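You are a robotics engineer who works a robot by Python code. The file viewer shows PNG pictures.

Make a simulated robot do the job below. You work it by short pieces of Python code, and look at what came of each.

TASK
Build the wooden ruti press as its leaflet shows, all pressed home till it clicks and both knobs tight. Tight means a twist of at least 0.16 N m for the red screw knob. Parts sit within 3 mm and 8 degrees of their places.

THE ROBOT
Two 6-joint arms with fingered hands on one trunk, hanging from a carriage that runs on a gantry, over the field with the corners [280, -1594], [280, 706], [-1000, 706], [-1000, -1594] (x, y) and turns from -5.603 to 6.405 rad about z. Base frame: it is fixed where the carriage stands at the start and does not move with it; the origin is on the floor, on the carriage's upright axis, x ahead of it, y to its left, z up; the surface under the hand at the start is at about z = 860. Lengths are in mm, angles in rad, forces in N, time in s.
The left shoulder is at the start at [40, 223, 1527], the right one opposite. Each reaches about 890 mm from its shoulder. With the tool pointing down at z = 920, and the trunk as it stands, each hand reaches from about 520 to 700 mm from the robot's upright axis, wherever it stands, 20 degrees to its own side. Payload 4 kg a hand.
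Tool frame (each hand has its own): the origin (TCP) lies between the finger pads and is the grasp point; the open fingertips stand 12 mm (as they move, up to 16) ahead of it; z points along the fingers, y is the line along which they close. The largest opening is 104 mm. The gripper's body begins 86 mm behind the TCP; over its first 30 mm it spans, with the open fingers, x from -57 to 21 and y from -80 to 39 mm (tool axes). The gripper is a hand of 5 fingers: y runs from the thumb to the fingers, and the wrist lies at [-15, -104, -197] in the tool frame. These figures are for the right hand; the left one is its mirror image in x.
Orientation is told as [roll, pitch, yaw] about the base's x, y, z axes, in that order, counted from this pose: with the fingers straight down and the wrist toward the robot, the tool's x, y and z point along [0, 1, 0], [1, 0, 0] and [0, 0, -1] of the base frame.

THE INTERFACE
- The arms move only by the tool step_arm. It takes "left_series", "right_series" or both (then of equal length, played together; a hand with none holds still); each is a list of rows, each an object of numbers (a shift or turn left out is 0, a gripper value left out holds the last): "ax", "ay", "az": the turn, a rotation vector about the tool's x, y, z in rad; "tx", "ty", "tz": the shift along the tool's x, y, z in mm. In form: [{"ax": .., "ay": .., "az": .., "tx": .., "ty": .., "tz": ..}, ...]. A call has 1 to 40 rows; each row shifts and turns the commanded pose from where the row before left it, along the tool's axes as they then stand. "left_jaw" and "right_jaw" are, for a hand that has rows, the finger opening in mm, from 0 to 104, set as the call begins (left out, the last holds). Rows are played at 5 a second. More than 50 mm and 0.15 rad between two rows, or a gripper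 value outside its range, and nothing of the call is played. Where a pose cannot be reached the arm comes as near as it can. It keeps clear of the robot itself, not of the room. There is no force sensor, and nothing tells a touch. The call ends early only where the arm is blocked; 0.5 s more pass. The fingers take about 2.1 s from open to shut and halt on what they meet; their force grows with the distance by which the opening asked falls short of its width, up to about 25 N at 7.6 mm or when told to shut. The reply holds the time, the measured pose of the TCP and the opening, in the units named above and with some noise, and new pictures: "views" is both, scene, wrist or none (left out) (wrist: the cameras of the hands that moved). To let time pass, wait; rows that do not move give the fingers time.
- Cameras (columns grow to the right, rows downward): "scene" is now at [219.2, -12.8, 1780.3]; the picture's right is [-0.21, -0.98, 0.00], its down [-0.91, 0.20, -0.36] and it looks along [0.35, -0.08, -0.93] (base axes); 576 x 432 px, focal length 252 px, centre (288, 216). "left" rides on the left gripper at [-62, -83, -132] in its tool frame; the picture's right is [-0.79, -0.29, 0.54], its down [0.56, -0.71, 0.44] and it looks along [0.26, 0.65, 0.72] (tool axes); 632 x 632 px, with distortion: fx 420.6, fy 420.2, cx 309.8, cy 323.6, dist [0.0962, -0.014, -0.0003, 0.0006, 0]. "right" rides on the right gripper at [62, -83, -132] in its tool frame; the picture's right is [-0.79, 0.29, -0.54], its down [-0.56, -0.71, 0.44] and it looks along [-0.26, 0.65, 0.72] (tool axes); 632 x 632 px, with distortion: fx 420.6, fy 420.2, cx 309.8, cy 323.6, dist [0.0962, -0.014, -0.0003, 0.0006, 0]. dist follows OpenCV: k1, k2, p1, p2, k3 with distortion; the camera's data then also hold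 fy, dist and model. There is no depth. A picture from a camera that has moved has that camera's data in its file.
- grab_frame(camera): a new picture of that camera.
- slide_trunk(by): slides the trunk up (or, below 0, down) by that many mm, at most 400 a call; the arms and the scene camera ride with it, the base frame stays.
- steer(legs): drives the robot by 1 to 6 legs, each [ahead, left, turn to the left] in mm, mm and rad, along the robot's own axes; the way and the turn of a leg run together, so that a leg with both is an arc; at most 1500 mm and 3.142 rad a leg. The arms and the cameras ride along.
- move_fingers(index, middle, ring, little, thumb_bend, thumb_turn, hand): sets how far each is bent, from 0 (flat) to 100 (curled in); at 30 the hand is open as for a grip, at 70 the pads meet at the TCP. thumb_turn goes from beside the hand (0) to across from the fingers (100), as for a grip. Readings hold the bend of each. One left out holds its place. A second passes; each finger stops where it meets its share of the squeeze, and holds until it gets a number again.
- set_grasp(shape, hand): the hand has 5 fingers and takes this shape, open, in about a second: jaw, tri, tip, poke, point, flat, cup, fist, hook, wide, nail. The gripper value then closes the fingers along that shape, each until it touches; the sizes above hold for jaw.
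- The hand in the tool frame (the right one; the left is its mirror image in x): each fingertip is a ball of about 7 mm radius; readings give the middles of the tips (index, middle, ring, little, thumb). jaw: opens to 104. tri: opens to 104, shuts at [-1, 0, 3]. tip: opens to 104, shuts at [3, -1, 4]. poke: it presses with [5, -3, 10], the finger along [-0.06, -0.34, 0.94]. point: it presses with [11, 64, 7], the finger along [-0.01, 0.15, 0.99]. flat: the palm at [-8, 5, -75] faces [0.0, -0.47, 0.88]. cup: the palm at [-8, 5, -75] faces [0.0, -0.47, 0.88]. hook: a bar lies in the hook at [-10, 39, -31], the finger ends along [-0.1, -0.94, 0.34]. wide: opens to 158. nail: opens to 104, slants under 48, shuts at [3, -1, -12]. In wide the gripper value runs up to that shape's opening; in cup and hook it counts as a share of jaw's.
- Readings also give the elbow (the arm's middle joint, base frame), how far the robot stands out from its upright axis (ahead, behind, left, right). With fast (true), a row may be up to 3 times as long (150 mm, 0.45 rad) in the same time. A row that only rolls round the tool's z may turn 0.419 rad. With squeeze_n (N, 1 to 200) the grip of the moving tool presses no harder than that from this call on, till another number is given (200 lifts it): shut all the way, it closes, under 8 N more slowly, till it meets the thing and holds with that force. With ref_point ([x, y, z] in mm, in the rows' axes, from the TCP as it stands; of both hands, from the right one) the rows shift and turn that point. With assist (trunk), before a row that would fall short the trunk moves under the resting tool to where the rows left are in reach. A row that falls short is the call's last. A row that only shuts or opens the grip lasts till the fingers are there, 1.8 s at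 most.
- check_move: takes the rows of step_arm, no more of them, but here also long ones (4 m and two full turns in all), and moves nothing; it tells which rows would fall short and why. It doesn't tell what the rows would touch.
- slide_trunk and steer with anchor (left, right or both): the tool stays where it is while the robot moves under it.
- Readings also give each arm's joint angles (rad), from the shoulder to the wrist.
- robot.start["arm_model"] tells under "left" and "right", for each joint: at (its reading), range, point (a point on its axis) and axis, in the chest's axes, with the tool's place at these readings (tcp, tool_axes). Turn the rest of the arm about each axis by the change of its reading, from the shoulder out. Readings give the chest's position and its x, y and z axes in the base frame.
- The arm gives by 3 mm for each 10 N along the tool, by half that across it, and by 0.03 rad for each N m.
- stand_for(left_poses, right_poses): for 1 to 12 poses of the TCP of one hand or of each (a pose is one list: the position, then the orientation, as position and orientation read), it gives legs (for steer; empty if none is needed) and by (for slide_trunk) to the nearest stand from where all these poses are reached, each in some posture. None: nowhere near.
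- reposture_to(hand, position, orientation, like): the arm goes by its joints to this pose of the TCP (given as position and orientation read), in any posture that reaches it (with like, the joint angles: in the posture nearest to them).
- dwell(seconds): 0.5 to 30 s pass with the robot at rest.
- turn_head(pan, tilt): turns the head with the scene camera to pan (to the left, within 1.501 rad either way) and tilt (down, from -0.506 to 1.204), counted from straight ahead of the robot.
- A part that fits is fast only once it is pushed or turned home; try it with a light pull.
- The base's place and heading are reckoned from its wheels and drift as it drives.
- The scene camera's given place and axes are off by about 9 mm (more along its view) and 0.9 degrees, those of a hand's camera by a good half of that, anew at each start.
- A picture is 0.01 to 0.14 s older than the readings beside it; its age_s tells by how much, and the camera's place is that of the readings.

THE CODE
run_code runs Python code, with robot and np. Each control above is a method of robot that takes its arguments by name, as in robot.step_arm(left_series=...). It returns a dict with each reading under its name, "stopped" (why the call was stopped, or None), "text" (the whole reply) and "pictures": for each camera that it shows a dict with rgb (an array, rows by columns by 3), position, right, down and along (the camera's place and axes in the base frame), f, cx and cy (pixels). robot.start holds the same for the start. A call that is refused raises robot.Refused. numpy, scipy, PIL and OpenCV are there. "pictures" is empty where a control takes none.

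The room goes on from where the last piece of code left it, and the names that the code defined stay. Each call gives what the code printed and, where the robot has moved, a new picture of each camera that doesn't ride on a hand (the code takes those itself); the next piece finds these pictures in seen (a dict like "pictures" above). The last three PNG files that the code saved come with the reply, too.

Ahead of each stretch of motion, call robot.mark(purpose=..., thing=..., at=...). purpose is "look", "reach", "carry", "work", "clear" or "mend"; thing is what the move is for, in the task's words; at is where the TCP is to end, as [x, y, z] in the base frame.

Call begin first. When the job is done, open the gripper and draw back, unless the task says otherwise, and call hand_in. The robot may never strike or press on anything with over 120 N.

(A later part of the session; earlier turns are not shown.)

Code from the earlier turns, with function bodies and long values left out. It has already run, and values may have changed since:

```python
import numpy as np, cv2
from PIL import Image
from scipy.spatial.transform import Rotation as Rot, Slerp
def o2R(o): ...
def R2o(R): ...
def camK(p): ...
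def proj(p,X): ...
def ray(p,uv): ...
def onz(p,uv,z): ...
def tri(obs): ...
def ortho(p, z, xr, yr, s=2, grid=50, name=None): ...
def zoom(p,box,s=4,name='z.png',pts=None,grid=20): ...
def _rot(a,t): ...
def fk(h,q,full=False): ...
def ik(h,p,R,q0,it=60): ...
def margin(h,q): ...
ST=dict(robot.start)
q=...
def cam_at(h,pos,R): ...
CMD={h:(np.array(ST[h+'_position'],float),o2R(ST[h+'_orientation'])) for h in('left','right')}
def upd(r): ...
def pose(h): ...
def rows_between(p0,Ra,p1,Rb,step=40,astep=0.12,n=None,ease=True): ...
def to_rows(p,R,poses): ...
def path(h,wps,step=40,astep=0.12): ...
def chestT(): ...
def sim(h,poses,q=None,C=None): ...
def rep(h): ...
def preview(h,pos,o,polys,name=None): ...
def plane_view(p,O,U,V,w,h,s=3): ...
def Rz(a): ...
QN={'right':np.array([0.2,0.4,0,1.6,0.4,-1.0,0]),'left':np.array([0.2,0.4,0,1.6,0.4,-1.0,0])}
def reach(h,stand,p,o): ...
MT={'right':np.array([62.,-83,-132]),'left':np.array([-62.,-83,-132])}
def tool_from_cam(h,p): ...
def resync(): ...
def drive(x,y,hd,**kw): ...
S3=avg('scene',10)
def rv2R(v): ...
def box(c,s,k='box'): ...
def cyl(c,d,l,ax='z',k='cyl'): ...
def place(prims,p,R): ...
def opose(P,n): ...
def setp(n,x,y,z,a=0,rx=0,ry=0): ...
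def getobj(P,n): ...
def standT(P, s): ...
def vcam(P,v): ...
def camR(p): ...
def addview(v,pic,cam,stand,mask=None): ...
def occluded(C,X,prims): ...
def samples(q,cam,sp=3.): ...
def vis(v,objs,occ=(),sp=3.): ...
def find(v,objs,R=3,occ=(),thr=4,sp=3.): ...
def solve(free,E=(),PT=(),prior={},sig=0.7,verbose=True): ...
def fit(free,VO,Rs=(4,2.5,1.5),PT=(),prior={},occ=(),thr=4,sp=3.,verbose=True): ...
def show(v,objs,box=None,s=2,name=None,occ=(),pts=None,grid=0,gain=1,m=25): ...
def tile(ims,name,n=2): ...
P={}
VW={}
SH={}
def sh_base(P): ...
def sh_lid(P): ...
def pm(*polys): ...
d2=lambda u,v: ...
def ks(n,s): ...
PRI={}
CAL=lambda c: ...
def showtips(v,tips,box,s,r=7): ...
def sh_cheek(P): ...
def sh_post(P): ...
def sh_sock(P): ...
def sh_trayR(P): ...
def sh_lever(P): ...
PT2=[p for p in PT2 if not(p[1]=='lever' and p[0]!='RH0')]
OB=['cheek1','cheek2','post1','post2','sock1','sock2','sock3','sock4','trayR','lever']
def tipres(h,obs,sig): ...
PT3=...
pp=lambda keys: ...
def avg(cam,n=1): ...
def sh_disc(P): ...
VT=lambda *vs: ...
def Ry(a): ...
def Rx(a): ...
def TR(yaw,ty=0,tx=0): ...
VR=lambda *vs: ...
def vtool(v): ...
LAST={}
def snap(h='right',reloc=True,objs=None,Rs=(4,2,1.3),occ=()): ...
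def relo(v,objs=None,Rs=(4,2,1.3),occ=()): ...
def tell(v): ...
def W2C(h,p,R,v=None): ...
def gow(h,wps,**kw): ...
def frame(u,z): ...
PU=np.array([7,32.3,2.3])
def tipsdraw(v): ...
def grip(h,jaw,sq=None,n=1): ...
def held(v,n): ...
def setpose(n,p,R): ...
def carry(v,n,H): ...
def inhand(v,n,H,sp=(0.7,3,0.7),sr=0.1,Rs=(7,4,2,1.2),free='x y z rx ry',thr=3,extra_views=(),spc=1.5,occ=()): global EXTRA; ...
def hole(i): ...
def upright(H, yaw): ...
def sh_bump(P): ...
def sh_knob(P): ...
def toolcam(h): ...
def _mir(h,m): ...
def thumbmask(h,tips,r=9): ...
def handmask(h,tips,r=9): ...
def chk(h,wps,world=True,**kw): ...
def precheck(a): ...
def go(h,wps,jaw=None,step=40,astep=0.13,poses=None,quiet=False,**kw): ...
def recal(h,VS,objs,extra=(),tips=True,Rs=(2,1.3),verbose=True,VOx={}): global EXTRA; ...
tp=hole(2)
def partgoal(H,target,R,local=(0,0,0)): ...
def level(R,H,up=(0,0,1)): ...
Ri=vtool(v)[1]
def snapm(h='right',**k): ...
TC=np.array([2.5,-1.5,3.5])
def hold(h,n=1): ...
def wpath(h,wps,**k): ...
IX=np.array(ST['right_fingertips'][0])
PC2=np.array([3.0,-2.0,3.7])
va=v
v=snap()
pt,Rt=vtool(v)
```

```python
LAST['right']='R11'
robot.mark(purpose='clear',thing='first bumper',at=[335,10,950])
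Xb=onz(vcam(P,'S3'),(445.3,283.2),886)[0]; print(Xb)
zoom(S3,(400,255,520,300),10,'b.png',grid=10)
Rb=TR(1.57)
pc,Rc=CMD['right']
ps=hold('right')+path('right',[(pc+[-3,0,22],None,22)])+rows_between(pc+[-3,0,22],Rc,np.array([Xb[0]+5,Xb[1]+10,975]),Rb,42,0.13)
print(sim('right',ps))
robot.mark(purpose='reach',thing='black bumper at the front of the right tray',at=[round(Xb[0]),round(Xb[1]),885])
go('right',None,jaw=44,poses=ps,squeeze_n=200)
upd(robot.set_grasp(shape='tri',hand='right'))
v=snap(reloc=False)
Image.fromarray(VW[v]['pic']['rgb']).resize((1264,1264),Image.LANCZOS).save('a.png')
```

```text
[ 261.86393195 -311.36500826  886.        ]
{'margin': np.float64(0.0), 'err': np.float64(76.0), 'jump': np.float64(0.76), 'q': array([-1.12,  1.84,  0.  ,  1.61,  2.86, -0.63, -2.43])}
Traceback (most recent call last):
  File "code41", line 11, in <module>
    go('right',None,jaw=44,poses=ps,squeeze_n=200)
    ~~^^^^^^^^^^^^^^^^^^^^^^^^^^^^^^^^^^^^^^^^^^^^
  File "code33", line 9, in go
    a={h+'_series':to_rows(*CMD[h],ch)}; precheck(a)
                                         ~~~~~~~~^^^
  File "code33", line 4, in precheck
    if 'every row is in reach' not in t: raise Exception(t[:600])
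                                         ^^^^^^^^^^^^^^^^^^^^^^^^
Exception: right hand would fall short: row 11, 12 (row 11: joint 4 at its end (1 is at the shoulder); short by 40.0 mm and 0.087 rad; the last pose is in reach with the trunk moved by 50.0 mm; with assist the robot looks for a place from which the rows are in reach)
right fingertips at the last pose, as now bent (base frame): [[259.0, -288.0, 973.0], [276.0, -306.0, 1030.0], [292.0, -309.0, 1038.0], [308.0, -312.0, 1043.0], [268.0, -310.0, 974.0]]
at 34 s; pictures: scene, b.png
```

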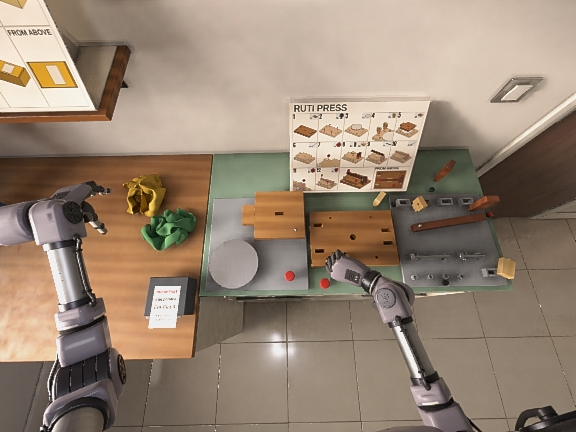

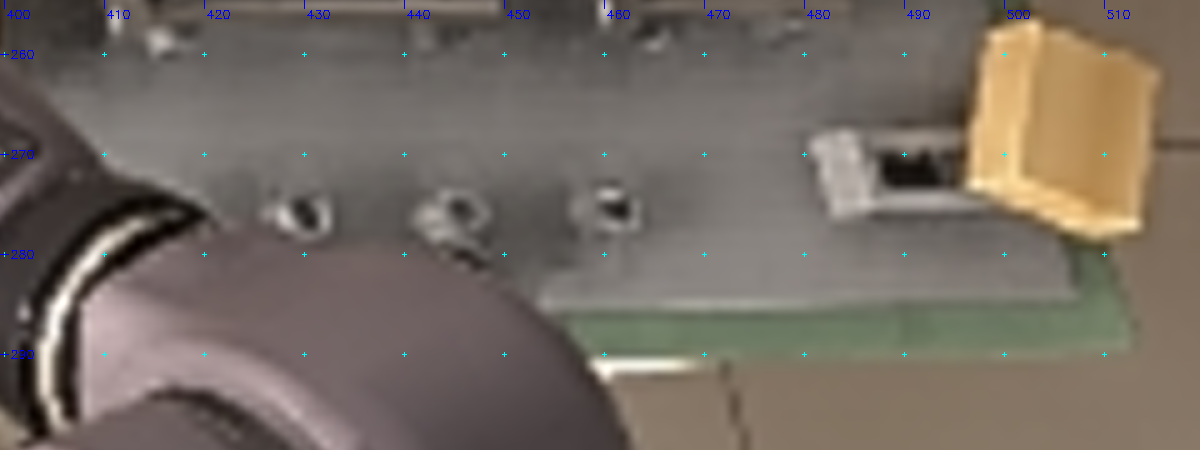

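```python
def solve_q(h,p,R,q0=None,C=None):
    c,Rc=C or chestT(); best=None; q0=np.array(ST[h+'_joint angles']) if q0 is None else np.array(q0)
    for s in (q0,QN[h],np.array([0,0.8,0,1.8,1.0,-1.0,-1.0]),np.array([0,0.5,0,1.8,0,-1.0,1.0]),np.array([-0.3,1.2,0,1.8,1.8,-1.0,-1.5])):
        q,e,a=ik(h,Rc.T@(np.array(p)-c),Rc.T@R,s,80)
        if e<1 and a<0.01:
            cost=np.abs(q-q0).sum()+(10 if q[5]*q0[5]<0 else 0)
            if best is None or cost<best[0]: best=(cost,q)
    return None if best is None else best[1]
def jseg(h,A,B,qA,lift=0,step=42,astep=0.135):
    c,Rc=chestT(); qB=solve_q(h,B[0],B[1],qA)
    if qB is None: raise Exception('no IK')
    ss=np.linspace(0,1,121); F=[fk(h,qA+(qB-qA)*s) for s in ss]; F=[(c+Rc@p,Rc@R) for p,R in F]
    dA=A[0]-F[0][0]; dB=B[0]-F[-1][0]; rA=Rot.from_matrix(A[1]@F[0][1].T).as_rotvec(); rB=Rot.from_matrix(B[1]@F[-1][1].T).as_rotvec()
    G=[]
    for s,(p,R) in zip(ss,F):
        p=p+dA*(1-s)+dB*s; zl=A[0][2]*(1-s)+B[0][2]*s; p[2]=zl+lift*np.sin(np.pi*s)
        G.append((p,rv2R(rA*(1-s)+rB*s)@R))
    return resample(G,step,astep),qB
def resample(G,step=42,astep=0.135):
    d=np.r_[0,np.cumsum([max(np.linalg.norm(b[0]-a[0])/step,Rot.from_matrix(a[1].T@b[1]).magnitude()/astep) for a,b in zip(G,G[1:])])]
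    n=max(1,int(np.ceil(d[-1]))); out=[]
    for t in np.arange(1,n+1)*d[-1]/n:
        i=min(max(np.searchsorted(d,t)-1,0),len(G)-2); s=np.clip((t-d[i])/max(d[i+1]-d[i],1e-9),0,1)
        out.append((G[i][0]+(G[i+1][0]-G[i][0])*s,G[i][1]@rv2R(Rot.from_matrix(G[i][1].T@G[i+1][1]).as_rotvec()*s)))
    return out
Xb=onz(vcam(P,'S0'),(371,280),886)[0]; print(Xb)
for yaw in(0.6,0.9,1.2,1.57,1.9):
    print(yaw,[None if (q:=solve_q('right',[Xb[0],Xb[1],z],TR(yaw))) is None else q.round(2).tolist() for z in(885,930,970)])
```

```text
[ 265.34526245 -310.71827339  886.        ]
0.6 [[-0.95, 1.23, 0.0, 1.72, 2.15, -0.11, -1.24], None, None]
0.9 [[-0.84, 1.21, 0.0, 1.62, 2.25, -0.42, -1.58], [-1.12, 1.25, 0.0, 1.56, -0.14, 0.41, 0.78], None]
1.2 [[-0.71, 1.15, 0.0, 1.55, 2.09, -0.71, -1.71], [-0.97, 1.49, 0.0, 1.6, 2.69, -0.54, -2.03], None]
1.57 [[-0.54, 1.07, 0.0, 1.48, 1.88, -1.06, -1.88], [-0.75, 1.33, 0.0, 1.6, 2.18, -0.87, -1.93], None]
1.9 [[-0.4, 0.98, 0.0, 1.44, 1.67, -1.34, -2.05], [-0.57, 1.2, 0.0, 1.59, 1.89, -1.19, -2.01], [-0.83, 1.54, 0.0, 1.66, 2.28, -0.94, -2.14]]
at 34 s; pictures: none, as the robot has not moved
```

```python
def mq(h,stand,p,R,q0=None):
    x,y,hd,cz=stand; q=solve_q(h,p,R,q0 if q0 is not None else np.array([0,0.5,0,1.8,0.8,-1,-0.8]),(np.array([x,y,cz]),Rz(hd)))
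    return '  -  ' if q is None or q[5]>0 else '%.2f/%.1f'%(margin(h,q),q[5])
for st in[(-39,150,0.2,1458),(-39,150,0.2,1500),(-39,150,0.2,1540),(-60,100,0.1,1480),(-60,60,0.1,1480)]:
    print(st)
    for nm,xy,yaws,zs in(('B',(265,-311),(0.9,1.3,1.57),(885,960)),('D',(598,-347),(-0.3,0,0.4),(877,950)),('H1',(490,36),(0.6,1.2),(895,)),('H3',(490,-104),(0,0.6,1.3),(895,)),('H4',(350,-104),(0.6,1.3),(895,))):
        print('  ',nm,[(yaw,[mq('right',st,(*xy,z),TR(yaw)) for z in zs]) for yaw in yaws])
```

```text
(-39, 150, 0.2, 1458)
   B [(0.9, ['0.32/-0.4', '  -  ']), (1.3, ['0.49/-0.8', '  -  ']), (1.57, ['0.62/-1.1', '0.11/-0.7'])]
   D [(-0.3, ['0.61/-0.6', '1.00/-0.8']), (0, ['0.46/-0.6', '0.99/-0.8']), (0.4, ['  -  ', '0.72/-1.0'])]
   H1 [(0.6, ['0.37/-1.1']), (1.2, ['0.49/-1.3'])]
   H3 [(0, ['0.58/-0.9']), (0.6, ['0.75/-1.0']), (1.3, ['0.66/-1.3'])]
   H4 [(0.6, ['0.55/-0.9']), (1.3, ['0.67/-1.2'])]
(-39, 150, 0.2, 1500)
   B [(0.9, ['0.50/-0.6', '  -  ']), (1.3, ['0.66/-0.9', '0.33/-0.7']), (1.57, ['0.77/-1.2', '0.47/-0.9'])]
   D [(-0.3, ['  -  ', '0.83/-0.7']), (0, ['  -  ', '0.76/-0.7']), (0.4, ['  -  ', '  -  '])]
   H1 [(0.6, ['0.37/-0.9']), (1.2, ['0.48/-1.2'])]
   H3 [(0, ['0.55/-0.8']), (0.6, ['0.71/-0.9']), (1.3, ['0.73/-1.3'])]
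   H4 [(0.6, ['0.69/-0.8']), (1.3, ['0.82/-1.2'])]
(-39, 150, 0.2, 1540)
   B [(0.9, ['0.65/-0.7', '0.35/-0.4']), (1.3, ['0.80/-1.0', '0.52/-0.8']), (1.57, ['0.77/-1.2', '0.64/-1.1'])]
   D [(-0.3, ['  -  ', '0.52/-0.5']), (0, ['  -  ', '  -  ']), (0.4, ['  -  ', '  -  '])]
   H1 [(0.6, ['0.38/-0.8']), (1.2, ['0.48/-1.1'])]
   H3 [(0, ['0.54/-0.6']), (0.6, ['0.68/-0.8']), (1.3, ['0.74/-1.2'])]
   H4 [(0.6, ['0.69/-0.7']), (1.3, ['0.81/-1.1'])]
(-60, 100, 0.1, 1480)
   B [(0.9, ['0.66/-0.7', '0.40/-0.4']), (1.3, ['0.82/-1.1', '0.62/-0.9']), (1.57, ['0.69/-1.3', '0.77/-1.2'])]
   D [(-0.3, ['  -  ', '0.76/-0.8']), (0, ['  -  ', '0.75/-0.8']), (0.4, ['  -  ', '  -  '])]
   H1 [(0.6, ['0.18/-0.9']), (1.2, ['0.29/-1.2'])]
   H3 [(0, ['0.35/-0.8']), (0.6, ['0.49/-1.0']), (1.3, ['0.57/-1.3'])]
   H4 [(0.6, ['0.49/-1.0']), (1.3, ['0.61/-1.4'])]
(-60, 60, 0.1, 1480)
   B [(0.9, ['0.66/-0.8', '0.46/-0.6']), (1.3, ['0.80/-1.1', '0.61/-0.9']), (1.57, ['0.69/-1.3', '0.67/-1.2'])]
   D [(-0.3, ['  -  ', '0.69/-0.8']), (0, ['  -  ', '0.75/-0.8']), (0.4, ['  -  ', '0.67/-0.9'])]
   H1 [(0.6, ['0.11/-0.9']), (1.2, ['0.22/-1.2'])]
   H3 [(0, ['0.26/-0.8']), (0.6, ['0.40/-1.0']), (1.3, ['0.49/-1.3'])]
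   H4 [(0.6, ['0.35/-1.0']), (1.3, ['0.50/-1.4'])]
at 34 s; pictures: none, as the robot has not moved
```

```python
def sh_leaf(P): # origin: middle of lower front edge; local x up the sheet, z its normal
    return [box((P['fh']/2,0,-2.5),(P['fh'],P['fw'],5))]
SH['leaf']=sh_leaf; P.update(fh=305,fw=425); setp('leaf',584,-33,887,0,0,-0.96)
PTL=[('RH0','leaf',0,(-1,-1,1),(71,303.5)),('RH0','leaf',0,(1,-1,1),(245,32)),('R1','leaf',0,(-1,-1,1),(300.5,464.5)),('R1','leaf',0,(-1,1,1),d2(172,272)),('R2','leaf',0,(1,1,1),d2(1125,288)),('R2','leaf',0,(-1,1,1),d2(577,603)),('R8','leaf',0,(1,1,1),(797/1.4,1.5)),('S0','leaf',0,(1,-1,1),(324,120.6)),('S0','leaf',0,(1,1,1),(193.3,143))]
fit(CAL('scene'),{'S0':['base','lid'],'S3':['lid','base'],'S4':['lid']},Rs=(2,1.2),prior=PRI,sp=2,verbose=False)
solve(ks('leaf','x y z ry a')+['fh','fw'],PT=PTL,verbose=False)
fit(ks('leaf','x y z ry a')+['fh','fw'],{v:['leaf'] for v in('RH0','R1','R3','R5','R6','R7','R9')},Rs=(3,1.5),PT=PTL,occ=['lid','base'])
# right tray things with the new calibration
for v in('RH0',):
    for i in range(3): PRI[v+'.t%d'%i]=(0,1.2); PRI[v+'.r%d'%i]=(0,0.0018)
fr5=VT('RH0')+VR('RH0')+sum([ks(n,'x y z a') for n in('cheek1','cheek2','post1','post2','lever')],[])+sum([ks('sock%d'%i,'x y z') for i in(1,2,3,4)],[])+ks('trayR','x y z')+'ch ct cw tn chz ph pt pw phz vl vw vh vs'.split()
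EXTRA=[lambda Q:np.array([Q['cheek1.z']-Q['tn']-860,Q['post1.z']-Q['tn']-860,Q['cheek2.z']-Q['tn']-868,Q['post2.z']-Q['tn']-868,Q['lever.z']-Q['vh']/2-868,Q['trayR.z']-867.5]+[Q['sock%d.z'%i]-Q['sock1.z'] for i in(2,3,4)])/0.3]
fit(fr5,{v:OB+['leaf'] for v in('RH0','R1','R3')},Rs=(3,1.5),PT=PT2+PT3,prior=PRI,sp=3,occ=['base'],verbose=False); EXTRA=[]; pp(fr5)
setp('bump4',598.5,-347,871.2); setp('bump3',542.5,-196.6,876.2,rx=np.pi); setp('bump2',265.3,-310.7,879.2)
fit(ks('bump4','x y')+ks('bump3','x y'),{'RH0':['bump4'],'R1':['bump3']},Rs=(4,2,1.2),sp=1.5,thr=2)
setp('disc',335,350,895)
fit(ks('disc','x y z')+['dd','dt'],{'S0':['disc'],'S3':['disc']},Rs=(6,4,2),prior={'disc.z':(895,5),'dt':(8,0.5)},sp=2)
print('cap',tri([(vcam(P,'R6'),(442.5,79)),(vcam(P,'R9'),(311,613))]))
tile([show('R4',['disc'],(260,0,460,200),4),show('R5',['disc','leaf'],s=1.26),show('R9',['disc','leaf'],s=1.26),show('S3',['disc','leaf'],(190,80,450,300),3)],'a.png')
```

```text
edges {'RH0': (132, 0.4), 'R6': (50, 0.47), 'R7': (77, 0.35), 'R1': (138, 0.21), 'R9': (55, 0.39), 'R5': (58, 0.37), 'R3': (52, 0.3)} pts [6.3 0.8 6.7 3.4 1.  4.8 2.8 1.2 0.8]
leaf.x=594.04(0.21)  leaf.y=-35.84(0.13)  leaf.z=891.71(0.12)  leaf.ry=-0.9299(0.0015)  leaf.a=-0.0076(0.0005)  fh=293.61(0.23)  fw=418.26(0.15)
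RH0.t0=-0.4183  RH0.t1=-0.2005  RH0.t2=-0.5224  RH0.r0=0.001661  RH0.r1=0.001098  RH0.r2=0.0001504  cheek1.x=557.00  cheek1.y=-140.30  cheek1.z=879.60  cheek1.a=-2.26  cheek2.x=529.09  cheek2.y=-274.46  cheek2.z=887.65  cheek2.a=-1.23  post1.x=650.32  post1.y=-382.08  post1.z=879.66  post1.a=-2.19  post2.x=516.86  post2.y=-475.93  post2.z=887.64  post2.a=-0.003459  lever.x=481.51  lever.y=-481.25  lever.z=879.50  lever.a=0.1363  sock1.x=544.35  sock1.y=-230.33  sock1.z=887.71  sock2.x=544.16  sock2.y=-305.38  sock2.z=887.59  sock3.x=543.92  sock3.y=-380.17  sock3.z=887.82  sock4.x=543.83  sock4.y=-454.65  sock4.z=887.71  trayR.x=417.19  trayR.y=-353.20  trayR.z=867.31  ch=35.74  ct=17.92  cw=39.48  tn=19.63  chz=19.85  ph=80.09  pt=17.43  pw=39.51  phz=63.53  vl=251.27  vw=23.73  vh=23.30  vs=220.87
edges {'R1': (44, 0.16), 'RH0': (33, 0.1)} pts 
bump4.x=597.68(0.27)  bump4.y=-347.31(0.23)  bump3.x=541.81(0.24)  bump3.y=-196.68(0.16)
edges {'S0': (96, 0.26), 'S3': (107, 0.2)} pts 
disc.x=341.11(0.60)  disc.y=363.17(1.00)  disc.z=893.33(2.94)  dd=157.80(0.81)  dt=7.86(0.50)
cap (array([639.3478942 ,  26.17618838, 864.24847994]), [array([ 1.8, -1.1]), array([-1.2, -1.9])])
at 34 s; pictures: a.png
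```

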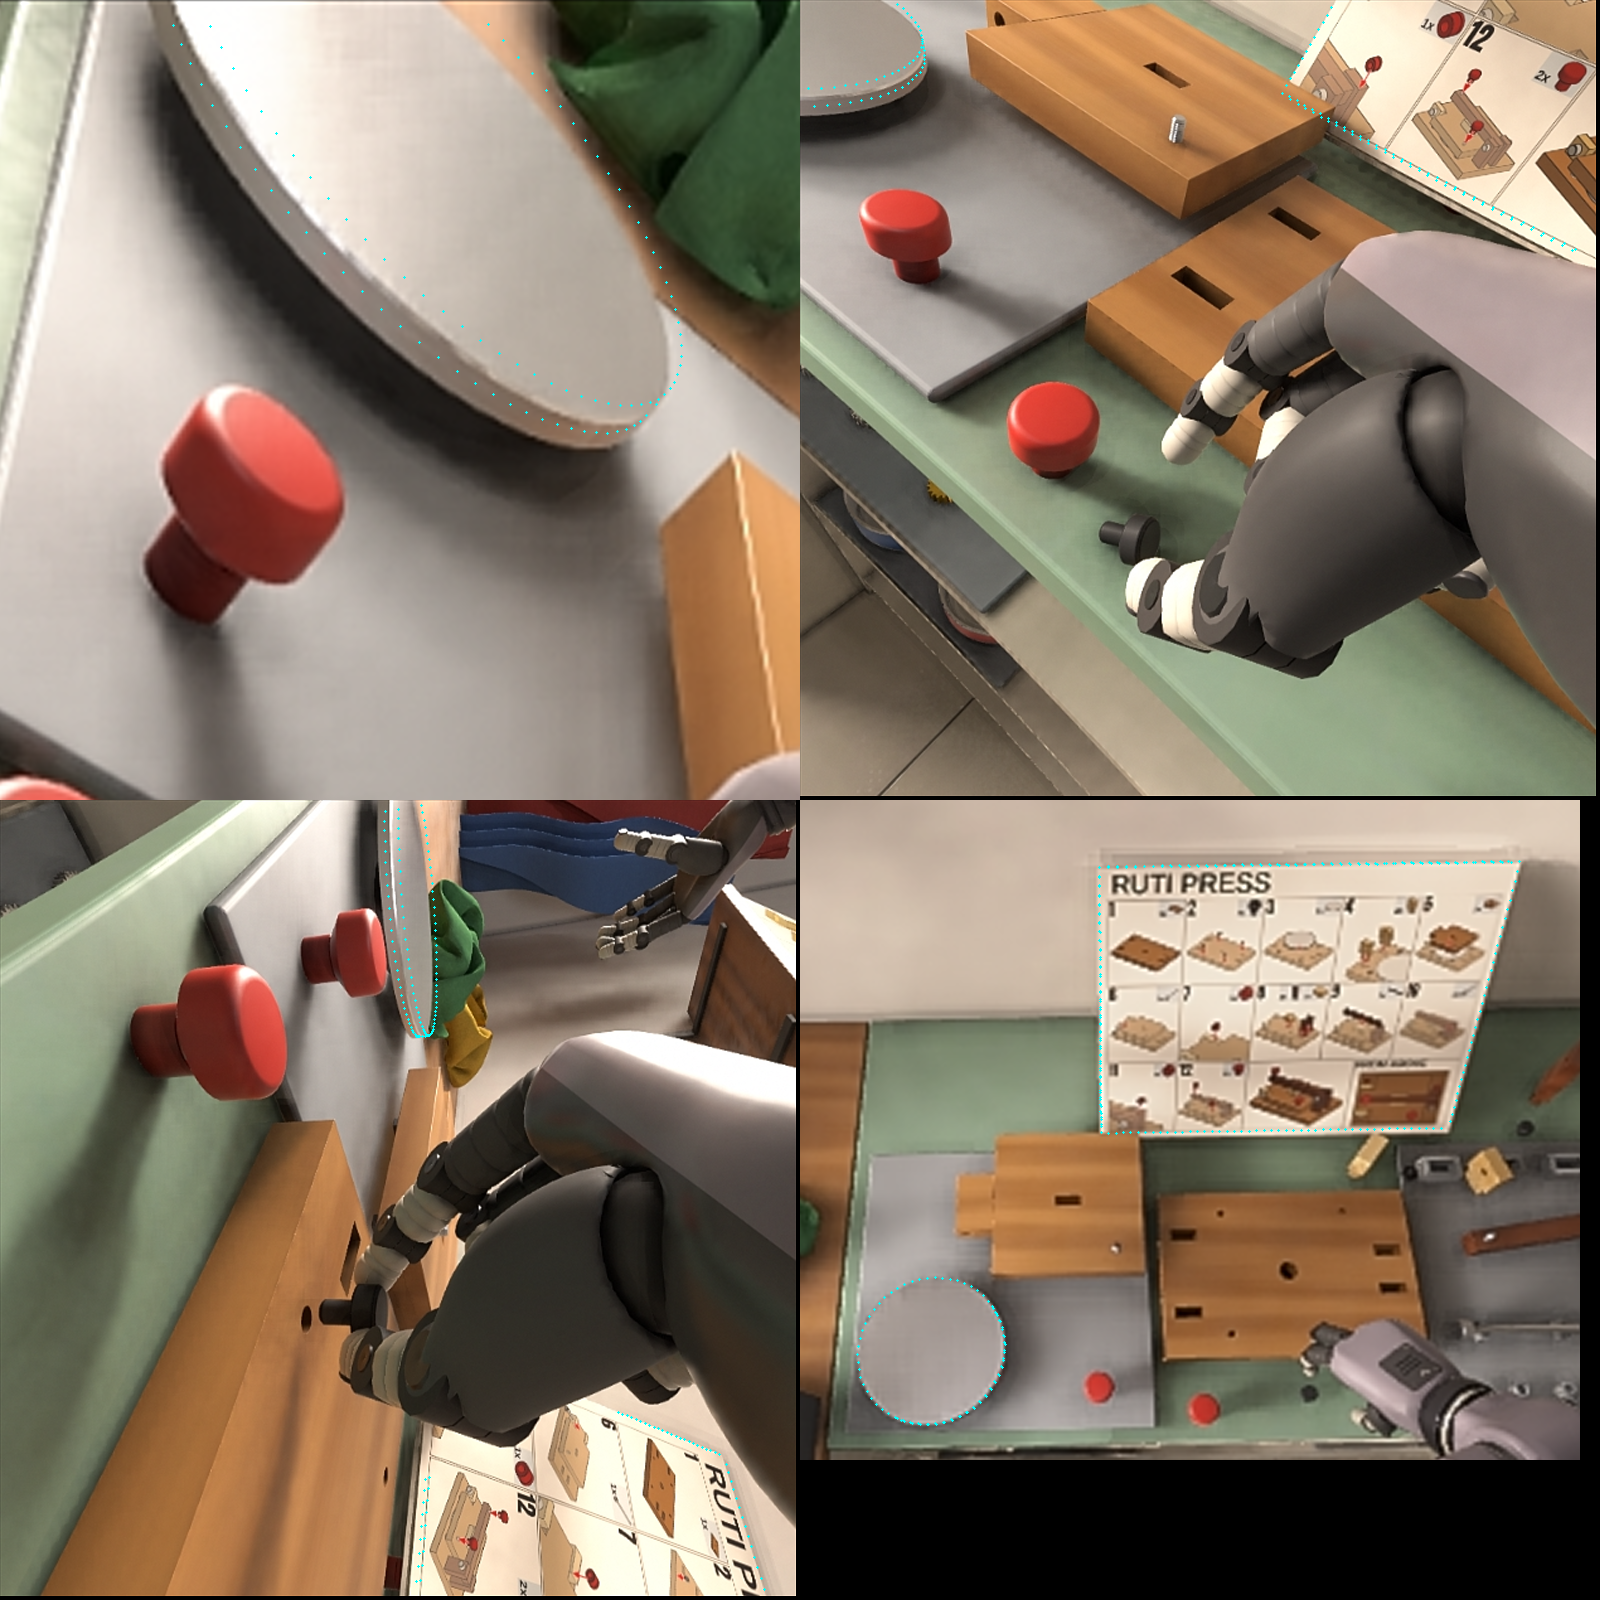

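```python
P.update(fh=305,fw=422); P['leaf.x']-=5; P['leaf.z']-=6.5
P['disc.z']=888.5; P['dd']=160; P['disc.y']=366
fit(ks('disc','x y z')+['dd','dt'],{v:['disc'] for v in('R4','R5','R9','R8','R2')},Rs=(5,3,1.5),sp=3,occ=['knob2'])
SH['env']=lambda P:[box((500,-30,840),(530,1020,40)),box((790,0,1100),(60,2000,800)),box((417,-353,864),(330,330,8)),box((417,285,864),(330,330,8))]+[cyl((284,y,874),18,14) for y in(-215,-266,-317,-368)]+[box((297,-465,878),(28,46,20)),box((350,-340,880),(26,250,26))]
setp('env',0,0,0)
SH['block']=lambda P:[box((0,0,P['qh']/2),(P['qw'],P['ql'],P['qh'])),box((0,0,-P['qn']/2),(12,30,P['qn']))]
P.update(qh=28,qw=40,ql=55,qn=20); setp('block',305,-493,888,1.2)
def hand_spheres(h,tips=None,shape='tri',w=40):
    sg=1 if h=='right' else -1
    if tips is None:
        y=w/2+7.5; n={'tip':1,'nail':1,'tri':2,'jaw':4}[shape]
        ext=[(6+y*0.08,y,4),(-10,y,4),(-26-y*.08,y,0),(-45-y*.16,y,-14)]; cur=[None,(-10,-4,-47),(-25,-7,-55),(-42,-10,-61)]
        T=np.array([ext[i] if i<n else cur[i] for i in range(4)]+[(0,-y,2.5)],float)
    else: T=np.array(tips,float)*[sg,1,1]
    S=[]
    def cap(a,b,r0,r1,tag):
        a=np.array(a,float);b=np.array(b,float); n=max(2,int(np.linalg.norm(b-a)/5)+1)
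        for s in np.linspace(0,1,n): S.append((*(a+(b-a)*s),r0+(r1-r0)*s,tag))
    M=np.array([(13,29,-80),(-9,30,-80),(-30,27,-82),(-49,22,-87)],float); Ls=[92,92,90,77]
    for i in range(4):
        t=T[i]; d=t-M[i]; L=np.linalg.norm(d); nrm=np.array([0,d[2],-d[1]])/np.hypot(d[1],d[2])
        if L>60:
            b=max(5,np.sqrt(max(Ls[i]**2-L*L,0))*0.42); pip=M[i]+d*0.47+nrm*b; dip=M[i]+d*0.78+nrm*b*0.65
        else:
            k=Ls[i]/92; pip=M[i]+np.array([0,3,44])*k; dip=np.array([t[0],t[1]+12,t[2]+22*k])
        cap(M[i],pip,10.5,9.5,i); cap(pip,dip,9.5,8.5,i); cap(dip,t,8.5,7.2,10+i)
    t=T[4]; mcp=np.array([2,-38+0.25*t[1],-62]); ip=t*0.62+mcp*0.38+[0,-6,0]
    cap((2,-50,-115),mcp,22,15,4); cap(mcp,ip,13,10.5,4); cap(ip,t,10.5,8,14)
    for x in(6,-18,-42): cap((x,22,-90),(x*0.6-6,-55,-135),15,24,5)
    cap((-15,-55,-135),(-15,-104,-197),35,48,6); S.append((*(MT['right']+[3,-7,-8]),24,7))
    S=np.array(S); S[:,0]*=sg; return S
def sdist(X,q):
    L=(X-q['c'])@q['R']
    if q['k'].endswith('box'): d=np.abs(L)-q['h']
    else: d=np.c_[np.hypot(L[:,0],L[:,1])-q['h'][0],np.abs(L[:,2])-q['h'][2]]
    return np.linalg.norm(np.maximum(d,0),axis=1)+np.minimum(d.max(1),0)
WORLD=['env','leaf','base','lid','disc','knob1','knob2','block','bump1','bump2','bump3','bump4']+[o for o in OB if o!='trayR']
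def clear(poses,S,skip=(),top=3):
    if isinstance(poses,tuple): poses=[poses]
    X=np.vstack([p+S[:,:3]@R.T for p,R in poses]); r=np.tile(S[:,3],len(poses)); tg=np.tile(S[:,4],len(poses)); out=[]
    for n in WORLD:
        if n in skip: continue
        b=(1e9,)
        for j,q in enumerate(getobj(P,n)):
            if q['k'] in('box','cyl','scyl','side','obox','ocyl'):
                d=sdist(X,q)-r; i=d.argmin()
                if d[i]<b[0]: b=(round(float(d[i]),1),n+(str(j) if n=='env' else ''),int(tg[i]),int(i//len(S)))
        out.append(b)
    return sorted(out,key=lambda b:b[0])[:top]
Dh=np.array([P['bump4.x'],P['bump4.y'],875.5])
for shape,tys in(('tri',(0,)),('tip',(0,-0.35,-0.7,0.3))):
    S=hand_spheres('right',shape=shape,w=32)
    for ty in tys:
        for yaw in np.arange(-2,2.3,0.35):
            R=TR(yaw,ty); p=Dh-R@np.array([-1,0,4.]); c=clear((p,R),S,['bump4'],2)
            if c[0][0]>3: print(shape,ty,round(yaw,2),c,mq('right',(-39,150,0.2,1458),p,R),mq('right',(0,100,0.3,1440),p,R))
```

```text
edges {'R4': (93, 0.21), 'R2': (20, 0.27), 'R8': (34, 0.12), 'R5': (48, 0.14), 'R9': (101, 0.32)} pts 
disc.x=340.30(0.26)  disc.y=364.22(0.39)  disc.z=888.67(0.13)  dd=161.50(0.59)  dt=7.15(0.11)
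tip 0 -2.0 [(8.3, 'env0', 10, 0), (20.4, 'post1', 0, 0)]   -   0.29/-1.4
tip 0.3 -2.0 [(9.2, 'env0', 14, 0), (10.7, 'sock3', 2, 0)]   -   0.62/-1.4
tip 0.3 -1.65 [(9.2, 'env0', 14, 0), (9.3, 'sock3', 2, 0)] 0.27/-0.8 0.78/-1.2
tip 0.3 -1.3 [(5.5, 'env2', 14, 0), (9.6, 'post1', 0, 0)] 0.59/-0.7 0.88/-1.0
at 34 s; pictures: none, as the robot has not moved
```

```python
for shape,tys in(('tri',(0,)),('tip',(0,-0.4,0.3))):
    S=hand_spheres('right',shape=shape,w=30)
    for ty in tys:
        for yaw in np.arange(-2,2.4,0.3):
            R=TR(yaw,ty); p=Dh+[0,0,0.7]-R@np.array([-1 if shape=='tri' else 3,0,4.]); c=clear((p,R),S,['bump4'],2)
            if c[0][0]>-3: print(shape,ty,round(yaw,2),c,mq('right',(-39,150,0.2,1458),p,R),mq('right',(-39,150,0.2,1410),p,R))
```

```text
tri 0 -2.0 [(1.0, 'env2', 11, 0), (11.1, 'sock3', 1, 0)]   -     -  
tri 0 -1.7 [(-1.9, 'leaf', 7, 0), (1.9, 'env2', 11, 0)]   -     -  
tri 0 -1.4 [(2.6, 'post1', 0, 0), (6.2, 'env2', 11, 0)]   -   0.44/-1.1
tri 0 1.6 [(0.3, 'post1', 13, 0), (3.1, 'env2', 10, 0)]   -     -  
tri 0 1.9 [(1.0, 'env2', 10, 0), (6.5, 'post1', 4, 0)]   -     -  
tip 0 -2.0 [(6.3, 'env2', 10, 0), (19.1, 'leaf', 7, 0)]   -     -  
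tip 0 -1.7 [(-0.4, 'leaf', 7, 0), (9.0, 'env0', 10, 0)]   -     -  
tip 0 -1.4 [(5.2, 'env2', 14, 0), (6.5, 'post1', 0, 0)]   -   0.50/-1.1
tip 0 -0.2 [(-1.2, 'post1', 1, 0), (1.7, 'env2', 14, 0)] 0.62/-0.6 0.92/-0.8
tip 0 1.6 [(1.3, 'post1', 13, 0), (5.9, 'env2', 10, 0)]   -     -  
tip 0 1.9 [(1.9, 'env2', 10, 0), (2.7, 'post1', 4, 0)]   -     -  
tip -0.4 -0.5 [(1.5, 'post1', 1, 0), (2.7, 'env2', 14, 0)] 0.25/-0.6 0.71/-0.9
tip -0.4 -0.2 [(0.9, 'post1', 2, 0), (2.7, 'env2', 14, 0)] 0.57/-0.6 0.85/-0.8
tip -0.4 0.1 [(-2.3, 'post1', 3, 0), (2.7, 'env2', 14, 0)] 0.73/-0.5 0.92/-0.7
tip -0.4 0.4 [(-1.9, 'post1', 3, 0), (2.0, 'sock3', 14, 0)] 0.78/-0.5 1.00/-0.7
tip -0.4 0.7 [(2.7, 'env2', 14, 0), (3.3, 'post1', 3, 0)] 0.64/-0.7 0.97/-0.7
tip -0.4 1.0 [(4.0, 'env2', 14, 0), (9.0, 'sock3', 4, 0)]   -   0.70/-0.9
tip -0.4 1.3 [(7.1, 'env0', 10, 0), (13.5, 'post1', 3, 0)]   -     -  
tip -0.4 1.6 [(5.1, 'env2', 10, 0), (7.2, 'post2', 7, 0)]   -     -  
tip -0.4 2.2 [(-0.9, 'env2', 10, 0), (2.0, 'sock2', 0, 0)]   -     -  
tip 0.3 -2.0 [(7.0, 'env2', 10, 0), (10.3, 'sock3', 2, 0)]   -   0.33/-1.2
tip 0.3 -1.7 [(8.6, 'sock3', 2, 0), (8.7, 'env0', 14, 0)] 0.25/-0.9 0.70/-1.1
tip 0.3 -1.4 [(4.3, 'env2', 14, 0), (8.0, 'sock3', 2, 0)] 0.57/-0.8 0.84/-1.0
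tip 0.3 -1.1 [(1.1, 'env2', 14, 0), (7.2, 'post1', 0, 0)] 0.68/-0.6 0.90/-0.8
tip 0.3 -0.8 [(-2.3, 'post1', 0, 0), (0.7, 'env2', 14, 0)] 0.71/-0.5 0.97/-0.7
at 34 s; pictures: none, as the robot has not moved
```

```python
def pinchR(az,tilt):
    # pinch line (thumb->index) level at azimuth az; tilt<0: index side down
    u=np.array([np.cos(az),np.sin(az),0]); x=np.array([-np.sin(az),np.cos(az),0])
    return frame(u,x*np.sin(tilt)+np.array([0,0,-1.])*np.cos(tilt))@frame(PU,[0,0,1]).T
PU=np.array([6.0,26.0,1.4]); PC=np.array([3.2,-1.6,3.9])
S=hand_spheres('right',shape='tip',w=30)
for az in(1.2,1.3,1.4,1.5):
  for tl in(-0.35,-0.45):
    R=pinchR(az,tl); p=Dh-R@PC; print(az,tl,clear([(p,R),(p+[-10,0,25],R),(p+[-20,0,50],R)],S,['bump4'],3),mq('right',(-39,150,0.2,1400),p,R),mq('right',(-39,150,0.2,1380),p,R),mq('right',(-39,150,0.2,1400),p+[-20,0,50],R))
```

```text
1.2 -0.35 [(1.8, 'env2', 14, 0), (4.2, 'post1', 3, 0), (7.0, 'sock3', 4, 0)]   -   0.63/-1.1 0.99/-1.0
1.2 -0.45 [(1.7, 'env2', 14, 0), (4.7, 'sock3', 4, 0), (10.7, 'post1', 3, 0)] 0.64/-0.9 0.81/-0.9 1.09/-0.9
1.3 -0.35 [(3.2, 'env2', 14, 0), (5.9, 'post1', 3, 0), (9.7, 'sock3', 4, 0)]   -     -   0.87/-1.1
1.3 -0.45 [(3.1, 'env2', 14, 0), (7.0, 'sock3', 4, 0), (12.2, 'post1', 3, 0)]   -   0.60/-1.1 0.98/-1.0
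1.4 -0.35 [(4.8, 'env2', 14, 0), (7.1, 'post1', 3, 0), (12.5, 'sock3', 4, 0)]   -     -   0.71/-1.2
1.4 -0.45 [(4.7, 'env2', 14, 0), (9.6, 'sock3', 4, 0), (12.5, 'post1', 3, 0)]   -     -   0.84/-1.1
1.5 -0.35 [(6.5, 'env2', 14, 0), (7.6, 'post1', 3, 0), (15.5, 'sock3', 4, 0)]   -     -     -  
1.5 -0.45 [(6.2, 'env2', 14, 0), (12.5, 'sock3', 4, 0), (12.7, 'post1', 3, 0)]   -     -   0.65/-1.3
at 34 s; pictures: none, as the robot has not moved
```

```python
for az in(-1.7,-1.6,-1.5,-1.4):
  for tl in(0.25,0.35):
    R=pinchR(az,tl); p=Dh-R@PC; print(az,tl,clear([(p,R),(p+[-5,0,25],R),(p+[-15,0,50],R)],S,['bump4'],3),mq('right',(-39,150,0.2,1458),p,R),mq('right',(-39,150,0.2,1458),p+[-15,0,50],R))
Rg=pinchR(-1.5,0.3); pg=Dh-Rg@PC
A=(CMD['right'][0]+[-3,0,25],CMD['right'][1]); B=W2C('right',pg+[-20,0,60],Rg)
ps,qB=jseg('right',A,B,np.array(ST['right_joint angles']),lift=60); print(len(ps),qB.round(2),sim('right',ps),clear(ps,hand_spheres('right',shape='tip',w=36)))
print(np.array([p for p,R in ps]).round()[::2])
```

```text
-1.7 0.25 [(6.9, 'env2', 10, 0), (10.5, 'sock3', 2, 0), (13.4, 'sock2', 3, 0)]   -   0.57/-1.3
-1.7 0.35 [(5.7, 'sock3', 2, 0), (6.8, 'env2', 10, 0), (7.8, 'sock2', 3, 0)]   -   0.71/-1.2
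-1.6 0.25 [(8.2, 'env0', 14, 0), (9.9, 'sock3', 2, 0), (15.0, 'sock2', 3, 0)]   -   0.68/-1.2
-1.6 0.35 [(5.3, 'sock3', 2, 0), (8.3, 'env0', 14, 0), (9.9, 'sock2', 3, 0)] 0.05/-0.8 0.78/-1.2
-1.5 0.25 [(8.2, 'env0', 14, 0), (9.4, 'sock3', 2, 0), (17.7, 'sock2', 3, 0)]   -   0.76/-1.2
-1.5 0.35 [(5.0, 'sock3', 2, 0), (8.3, 'env0', 14, 0), (13.5, 'sock2', 3, 0)] 0.34/-0.9 0.80/-1.2
-1.4 0.25 [(7.8, 'env2', 14, 0), (9.0, 'sock3', 2, 0), (21.2, 'sock2', 3, 0)] 0.24/-0.8 0.81/-1.2
-1.4 0.35 [(4.7, 'sock3', 2, 0), (7.8, 'env2', 14, 0), (17.9, 'sock2', 3, 0)] 0.46/-0.8 0.82/-1.1
28 [ 0.38  0.41  0.    0.94 -0.31 -1.24  1.99] {'margin': np.float64(0.34), 'err': np.float64(0.0), 'jump': np.float64(0.32), 'q': array([ 0.38,  0.41,  0.  ,  0.94, -0.31, -1.24,  1.99])} [(21.8, 'cheek2', 14, 25), (29.1, 'bump1', 10, 0), (33.5, 'base', 14, 0)]
[[ 352.   25.  935.]
 [ 361.    3.  951.]
 [ 371.  -21.  965.]
 [ 384.  -45.  977.]
 [ 398.  -71.  985.]
 [ 414.  -97.  991.]
 [ 432. -122.  993.]
 [ 452. -149.  992.]
 [ 473. -176.  988.]
 [ 494. -205.  983.]
 [ 515. -235.  975.]
 [ 535. -266.  965.]
 [ 552. -298.  955.]
 [ 567. -331.  944.]]
at 34 s; pictures: none, as the robot has not moved
```

```python
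Rg=pinchR(-1.4,0.31); pg=Dh-Rg@PC
robot.mark(purpose='reach',thing='black bumper behind the right tray',at=pg.round().tolist())
A=(CMD['right'][0]+[-3,0,25],CMD['right'][1]); B=W2C('right',pg+[-12,0,55],Rg)
ps,qB=jseg('right',A,B,np.array(ST['right_joint angles']),lift=55,astep=0.145)
go('right',None,jaw=32,poses=hold('right')+[A]+ps,squeeze_n=200)
KN2=['sock1','sock2','sock3','sock4','post1','post2','cheek2','trayR','lever']
v=snap(objs=KN2)
tile([show(v,KN2+['bump4'],s=1.4),show(v,['bump4'],'auto',884,gain=1.6,m=30)],'a.png')
```

```text
right pos [ 580.4 -348.   933.6] ori [ 0.311  0.019 -1.633] d [-0.6  0.4 -0.2] da [-0.002  0.004  0.001] w 29.0 t 40.5 chest [-38.9, 151.8, 1456.8]
 reloc n=657 med=0.36 [-1.22  0.57 -0.5 ] [ 0.0007  0.001  -0.0007]
R17 tool [ 579.1  -348.88  933.38] true-cmd [-1.87 -0.5  -0.4 ] [-0.0008  0.0061 -0.    ] tips [[6.8, 21.7, 5.5], [-10.2, -4.4, -47.2], [0.4, -24.0, 3.3]]
at 41 s; pictures: scene, a.png
```

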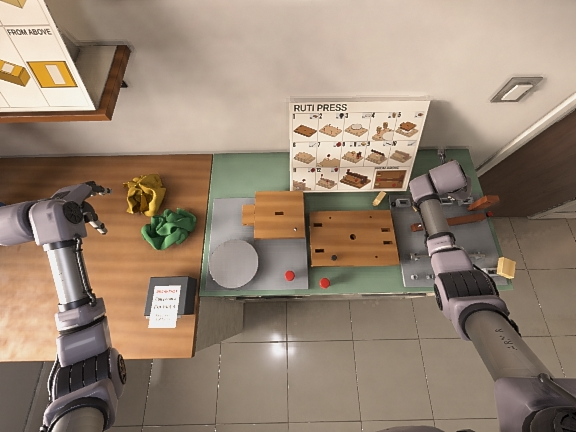

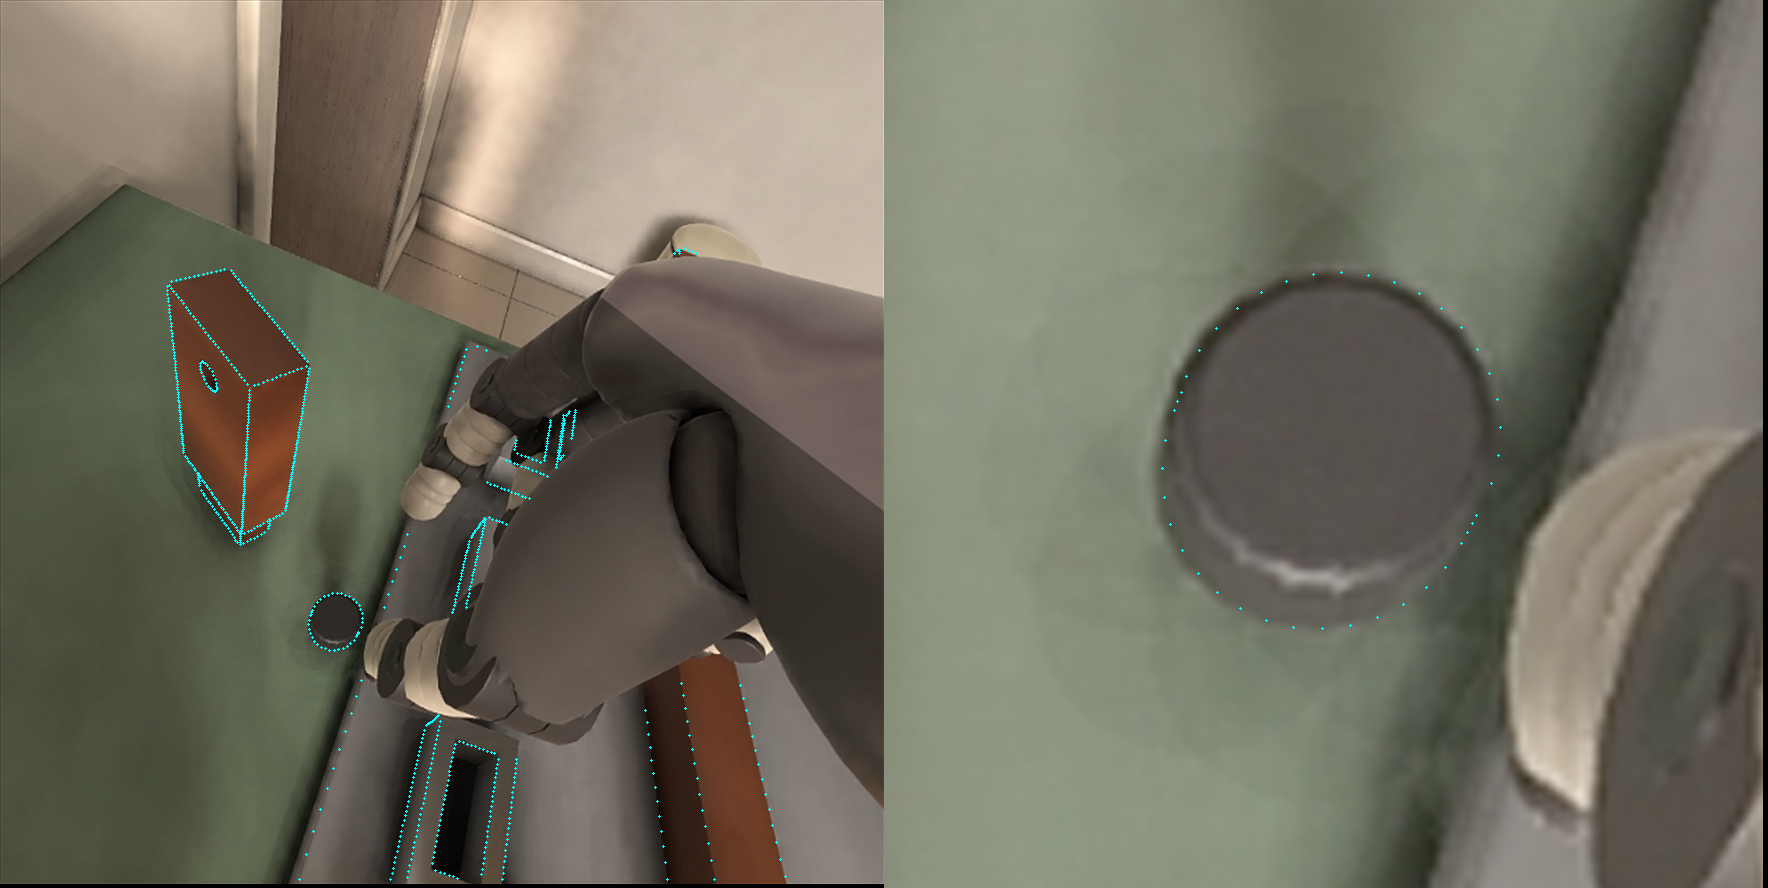

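```python
fit(ks('bump4','x y z')+ks('post1','x y z a')+['ph','pt','pw','phz']+VT('R17')+VR('R17'),{'R17':['bump4']+KN2,'RH0':['bump4','post1']},Rs=(2,1.2),prior=dict(PRI,**{'bump4.z':(871.3,0.3),'post1.z':(879.8,0.3)}),sp=2)
Dh=np.array([P['bump4.x'],P['bump4.y'],P['bump4.z']+4.3]); pg=Dh-Rg@PC
gow('right',[(pg+[-2,0,18],Rg,20),(pg,Rg,9)],jaw=28)
v=snap(objs=KN2+['bump4']); pt,Rt=vtool(v); print('head in tool',Rt.T@(Dh-pt))
tile([show(v,KN2+['bump4'],s=1.4),show(v,['bump4'],'auto',884,gain=1.6,m=45,pts=tipsdraw(v))],'a.png')
```

```text
edges {'RH0': (217, 0.15), 'R17': (901, 0.23)} pts 
bump4.x=598.06(0.09)  bump4.y=-347.09(0.14)  bump4.z=871.15(0.26)  post1.x=650.50(0.11)  post1.y=-382.08(0.09)  post1.z=879.68(0.20)  post1.a=-2.1886(0.0020)  ph=79.50(0.17)  pt=17.64(0.06)  pw=39.31(0.14)  phz=64.11(0.26)  R17.t0=-1.05(0.16)  R17.t1=0.81(0.23)  R17.t2=-0.54(0.17)  R17.r0=0.0001(0.0010)  R17.r1=0.0018(0.0007)  R17.r2=0.0001(0.0006)
right pos [ 594.5 -349.2  878.8] ori [ 0.316  0.02  -1.629] d [-1.  -1.1  0.3] da [-0.001  0.005  0.004] w 25.7 t 42.0 chest [-38.9, 151.8, 1456.8]
 reloc n=634 med=0.63 [-1.04 -0.57 -0.3 ] [ 0.001   0.0007 -0.0038]
R18 tool [ 593.63 -348.84  878.19] true-cmd [-1.85 -0.7  -0.33] [-0.0015  0.0022 -0.0034] tips [[6.5, 19.7, 3.8], [-10.2, -4.4, -47.2], [0.0, -22.0, 3.0]]
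head in tool [ 3.21850822 -1.9723062   3.98784793]
at 42 s; pictures: scene, a.png
```

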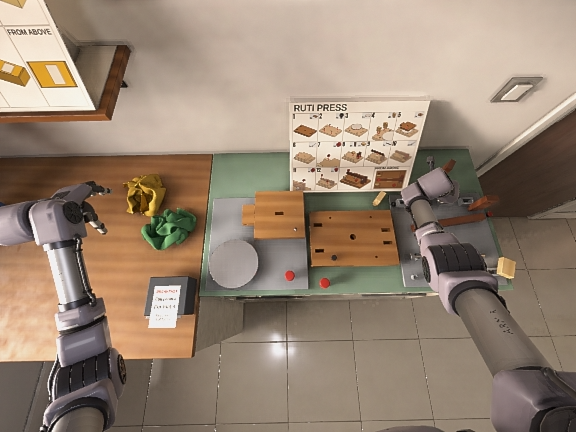

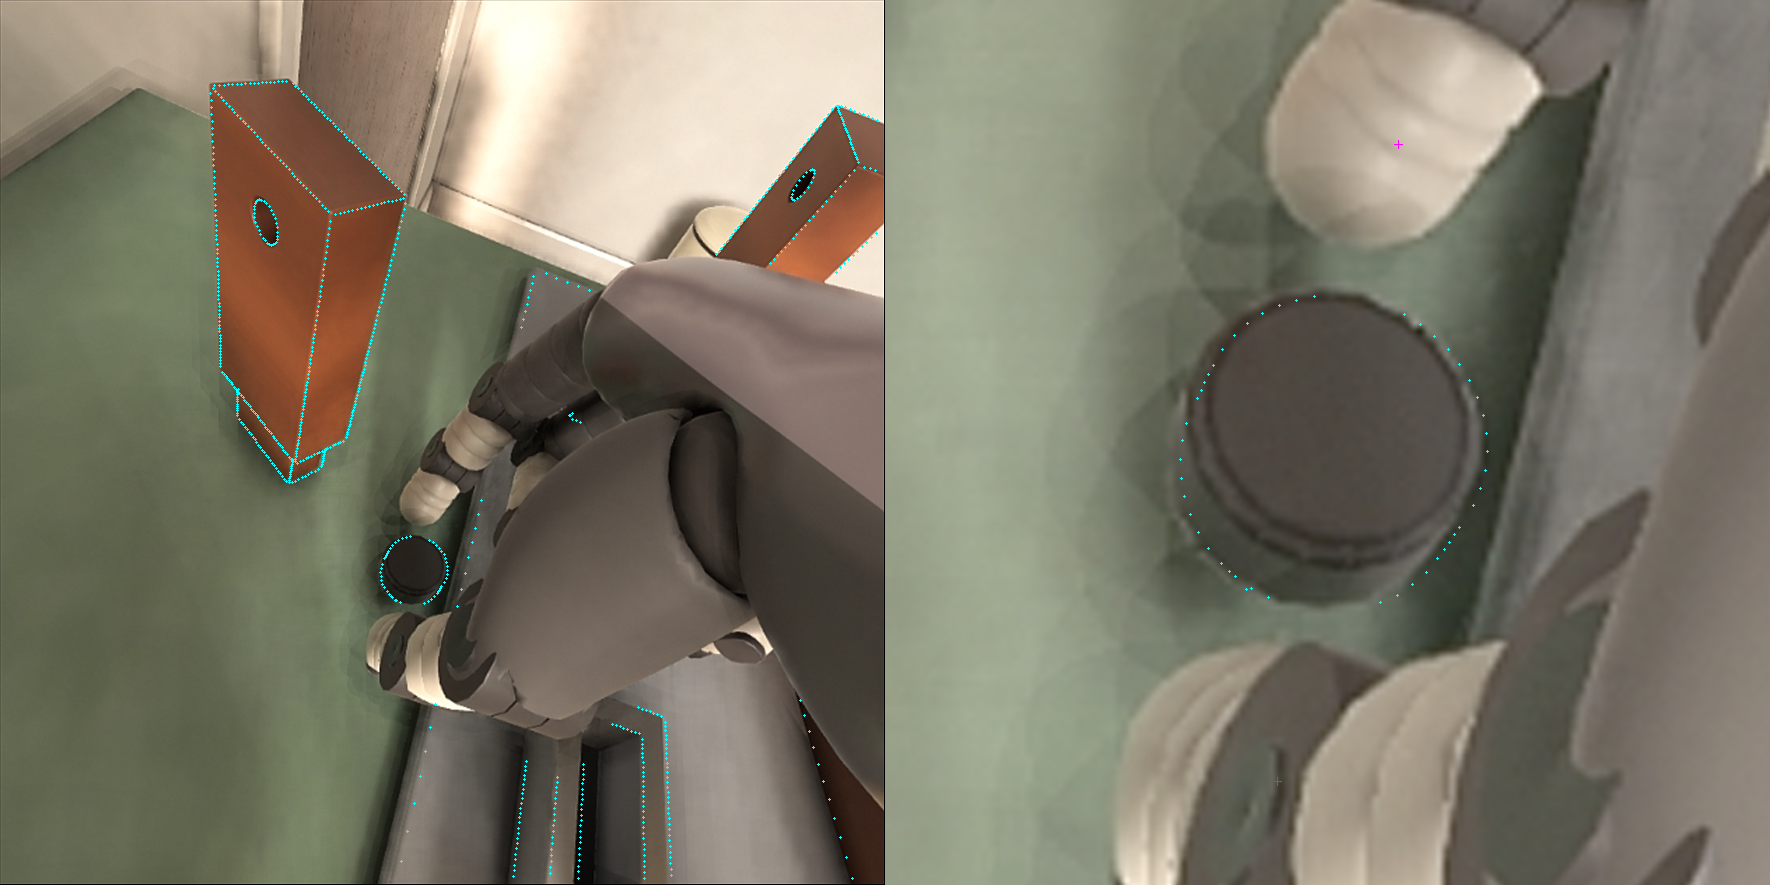

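```python
VW[v]['mask']=thumbmask('right',VW[v]['tips'])
fit(ks('bump4','x y'),{v:['bump4']},Rs=(2,1.2),sp=1.5); H0=held(v,'bump4'); print(H0[0]+H0[1][:,2]*4); vb=v
grip('right',0,8)
robot.mark(purpose='carry',thing='second black bumper',at=hole(3).round().tolist())
gow('right',[(pg+[0,0,14],Rg,7),(pg+[-15,0,60],Rg,25)])
v=snap(objs=KN2)
H,im=inhand(v,'bump4',(H0[0]+[0,-0.7,0],H0[1]),sp=(1,2,0.5),sr=0.06,Rs=(4,2,1.2)); print('head',H[0]+H[1][:,2]*4)
tile([zoom(VW[vb]['pic'],(250,360,340,450),9,None,grid=10),zoom(VW[v]['pic'],(250,360,340,450),9,None,grid=10),im],'a.png',2)
```

```text
edges {'R18': (100, 0.25)} pts 
bump4.x=598.58(0.06)  bump4.y=-347.19(0.06)
[ 3.62632727 -1.90131648  4.43670801]
grip None 12.8 [[6.4, 11.8, 3.7], [-9.9, -3.8, -51.9], [-1.1, -15.3, 3.4]] t 43.3
right pos [ 579.3 -348.5  938.1] ori [ 0.311  0.018 -1.633] d [-1.3 -0.7 -0.4] da [-0.003  0.005 -0.005] w 12.5 t 44.6 chest [-38.8, 151.8, 1456.7]
 reloc n=650 med=0.21 [-1.14 -0.06 -0.86] [ 0.0008  0.0004 -0.0004]
R19 tool [ 578.31 -348.38  938.51] true-cmd [-2.26 -0.6   0.04] [-0.0044  0.005  -0.0053] tips [[6.4, 11.8, 3.7], [-10.0, -2.9, -59.2], [-1.1, -15.3, 3.4]]
edges {'R19': (76, 0.16)} pts 
bump4.x=582.63(0.13)  bump4.y=-347.40(0.30)  bump4.z=931.27(0.43)  bump4.rx=-0.0042(0.0449)  bump4.ry=0.0399(0.0282)
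in hand [ 1.83 -1.13  8.22] axis [ 0.343 -0.024 -0.939] change [-0.55  1.39 -0.02] [-0.2 -1.8 -0. ]
head [ 3.19980831 -1.22222499  4.46188186]
at 45 s; pictures: scene, a.png
```

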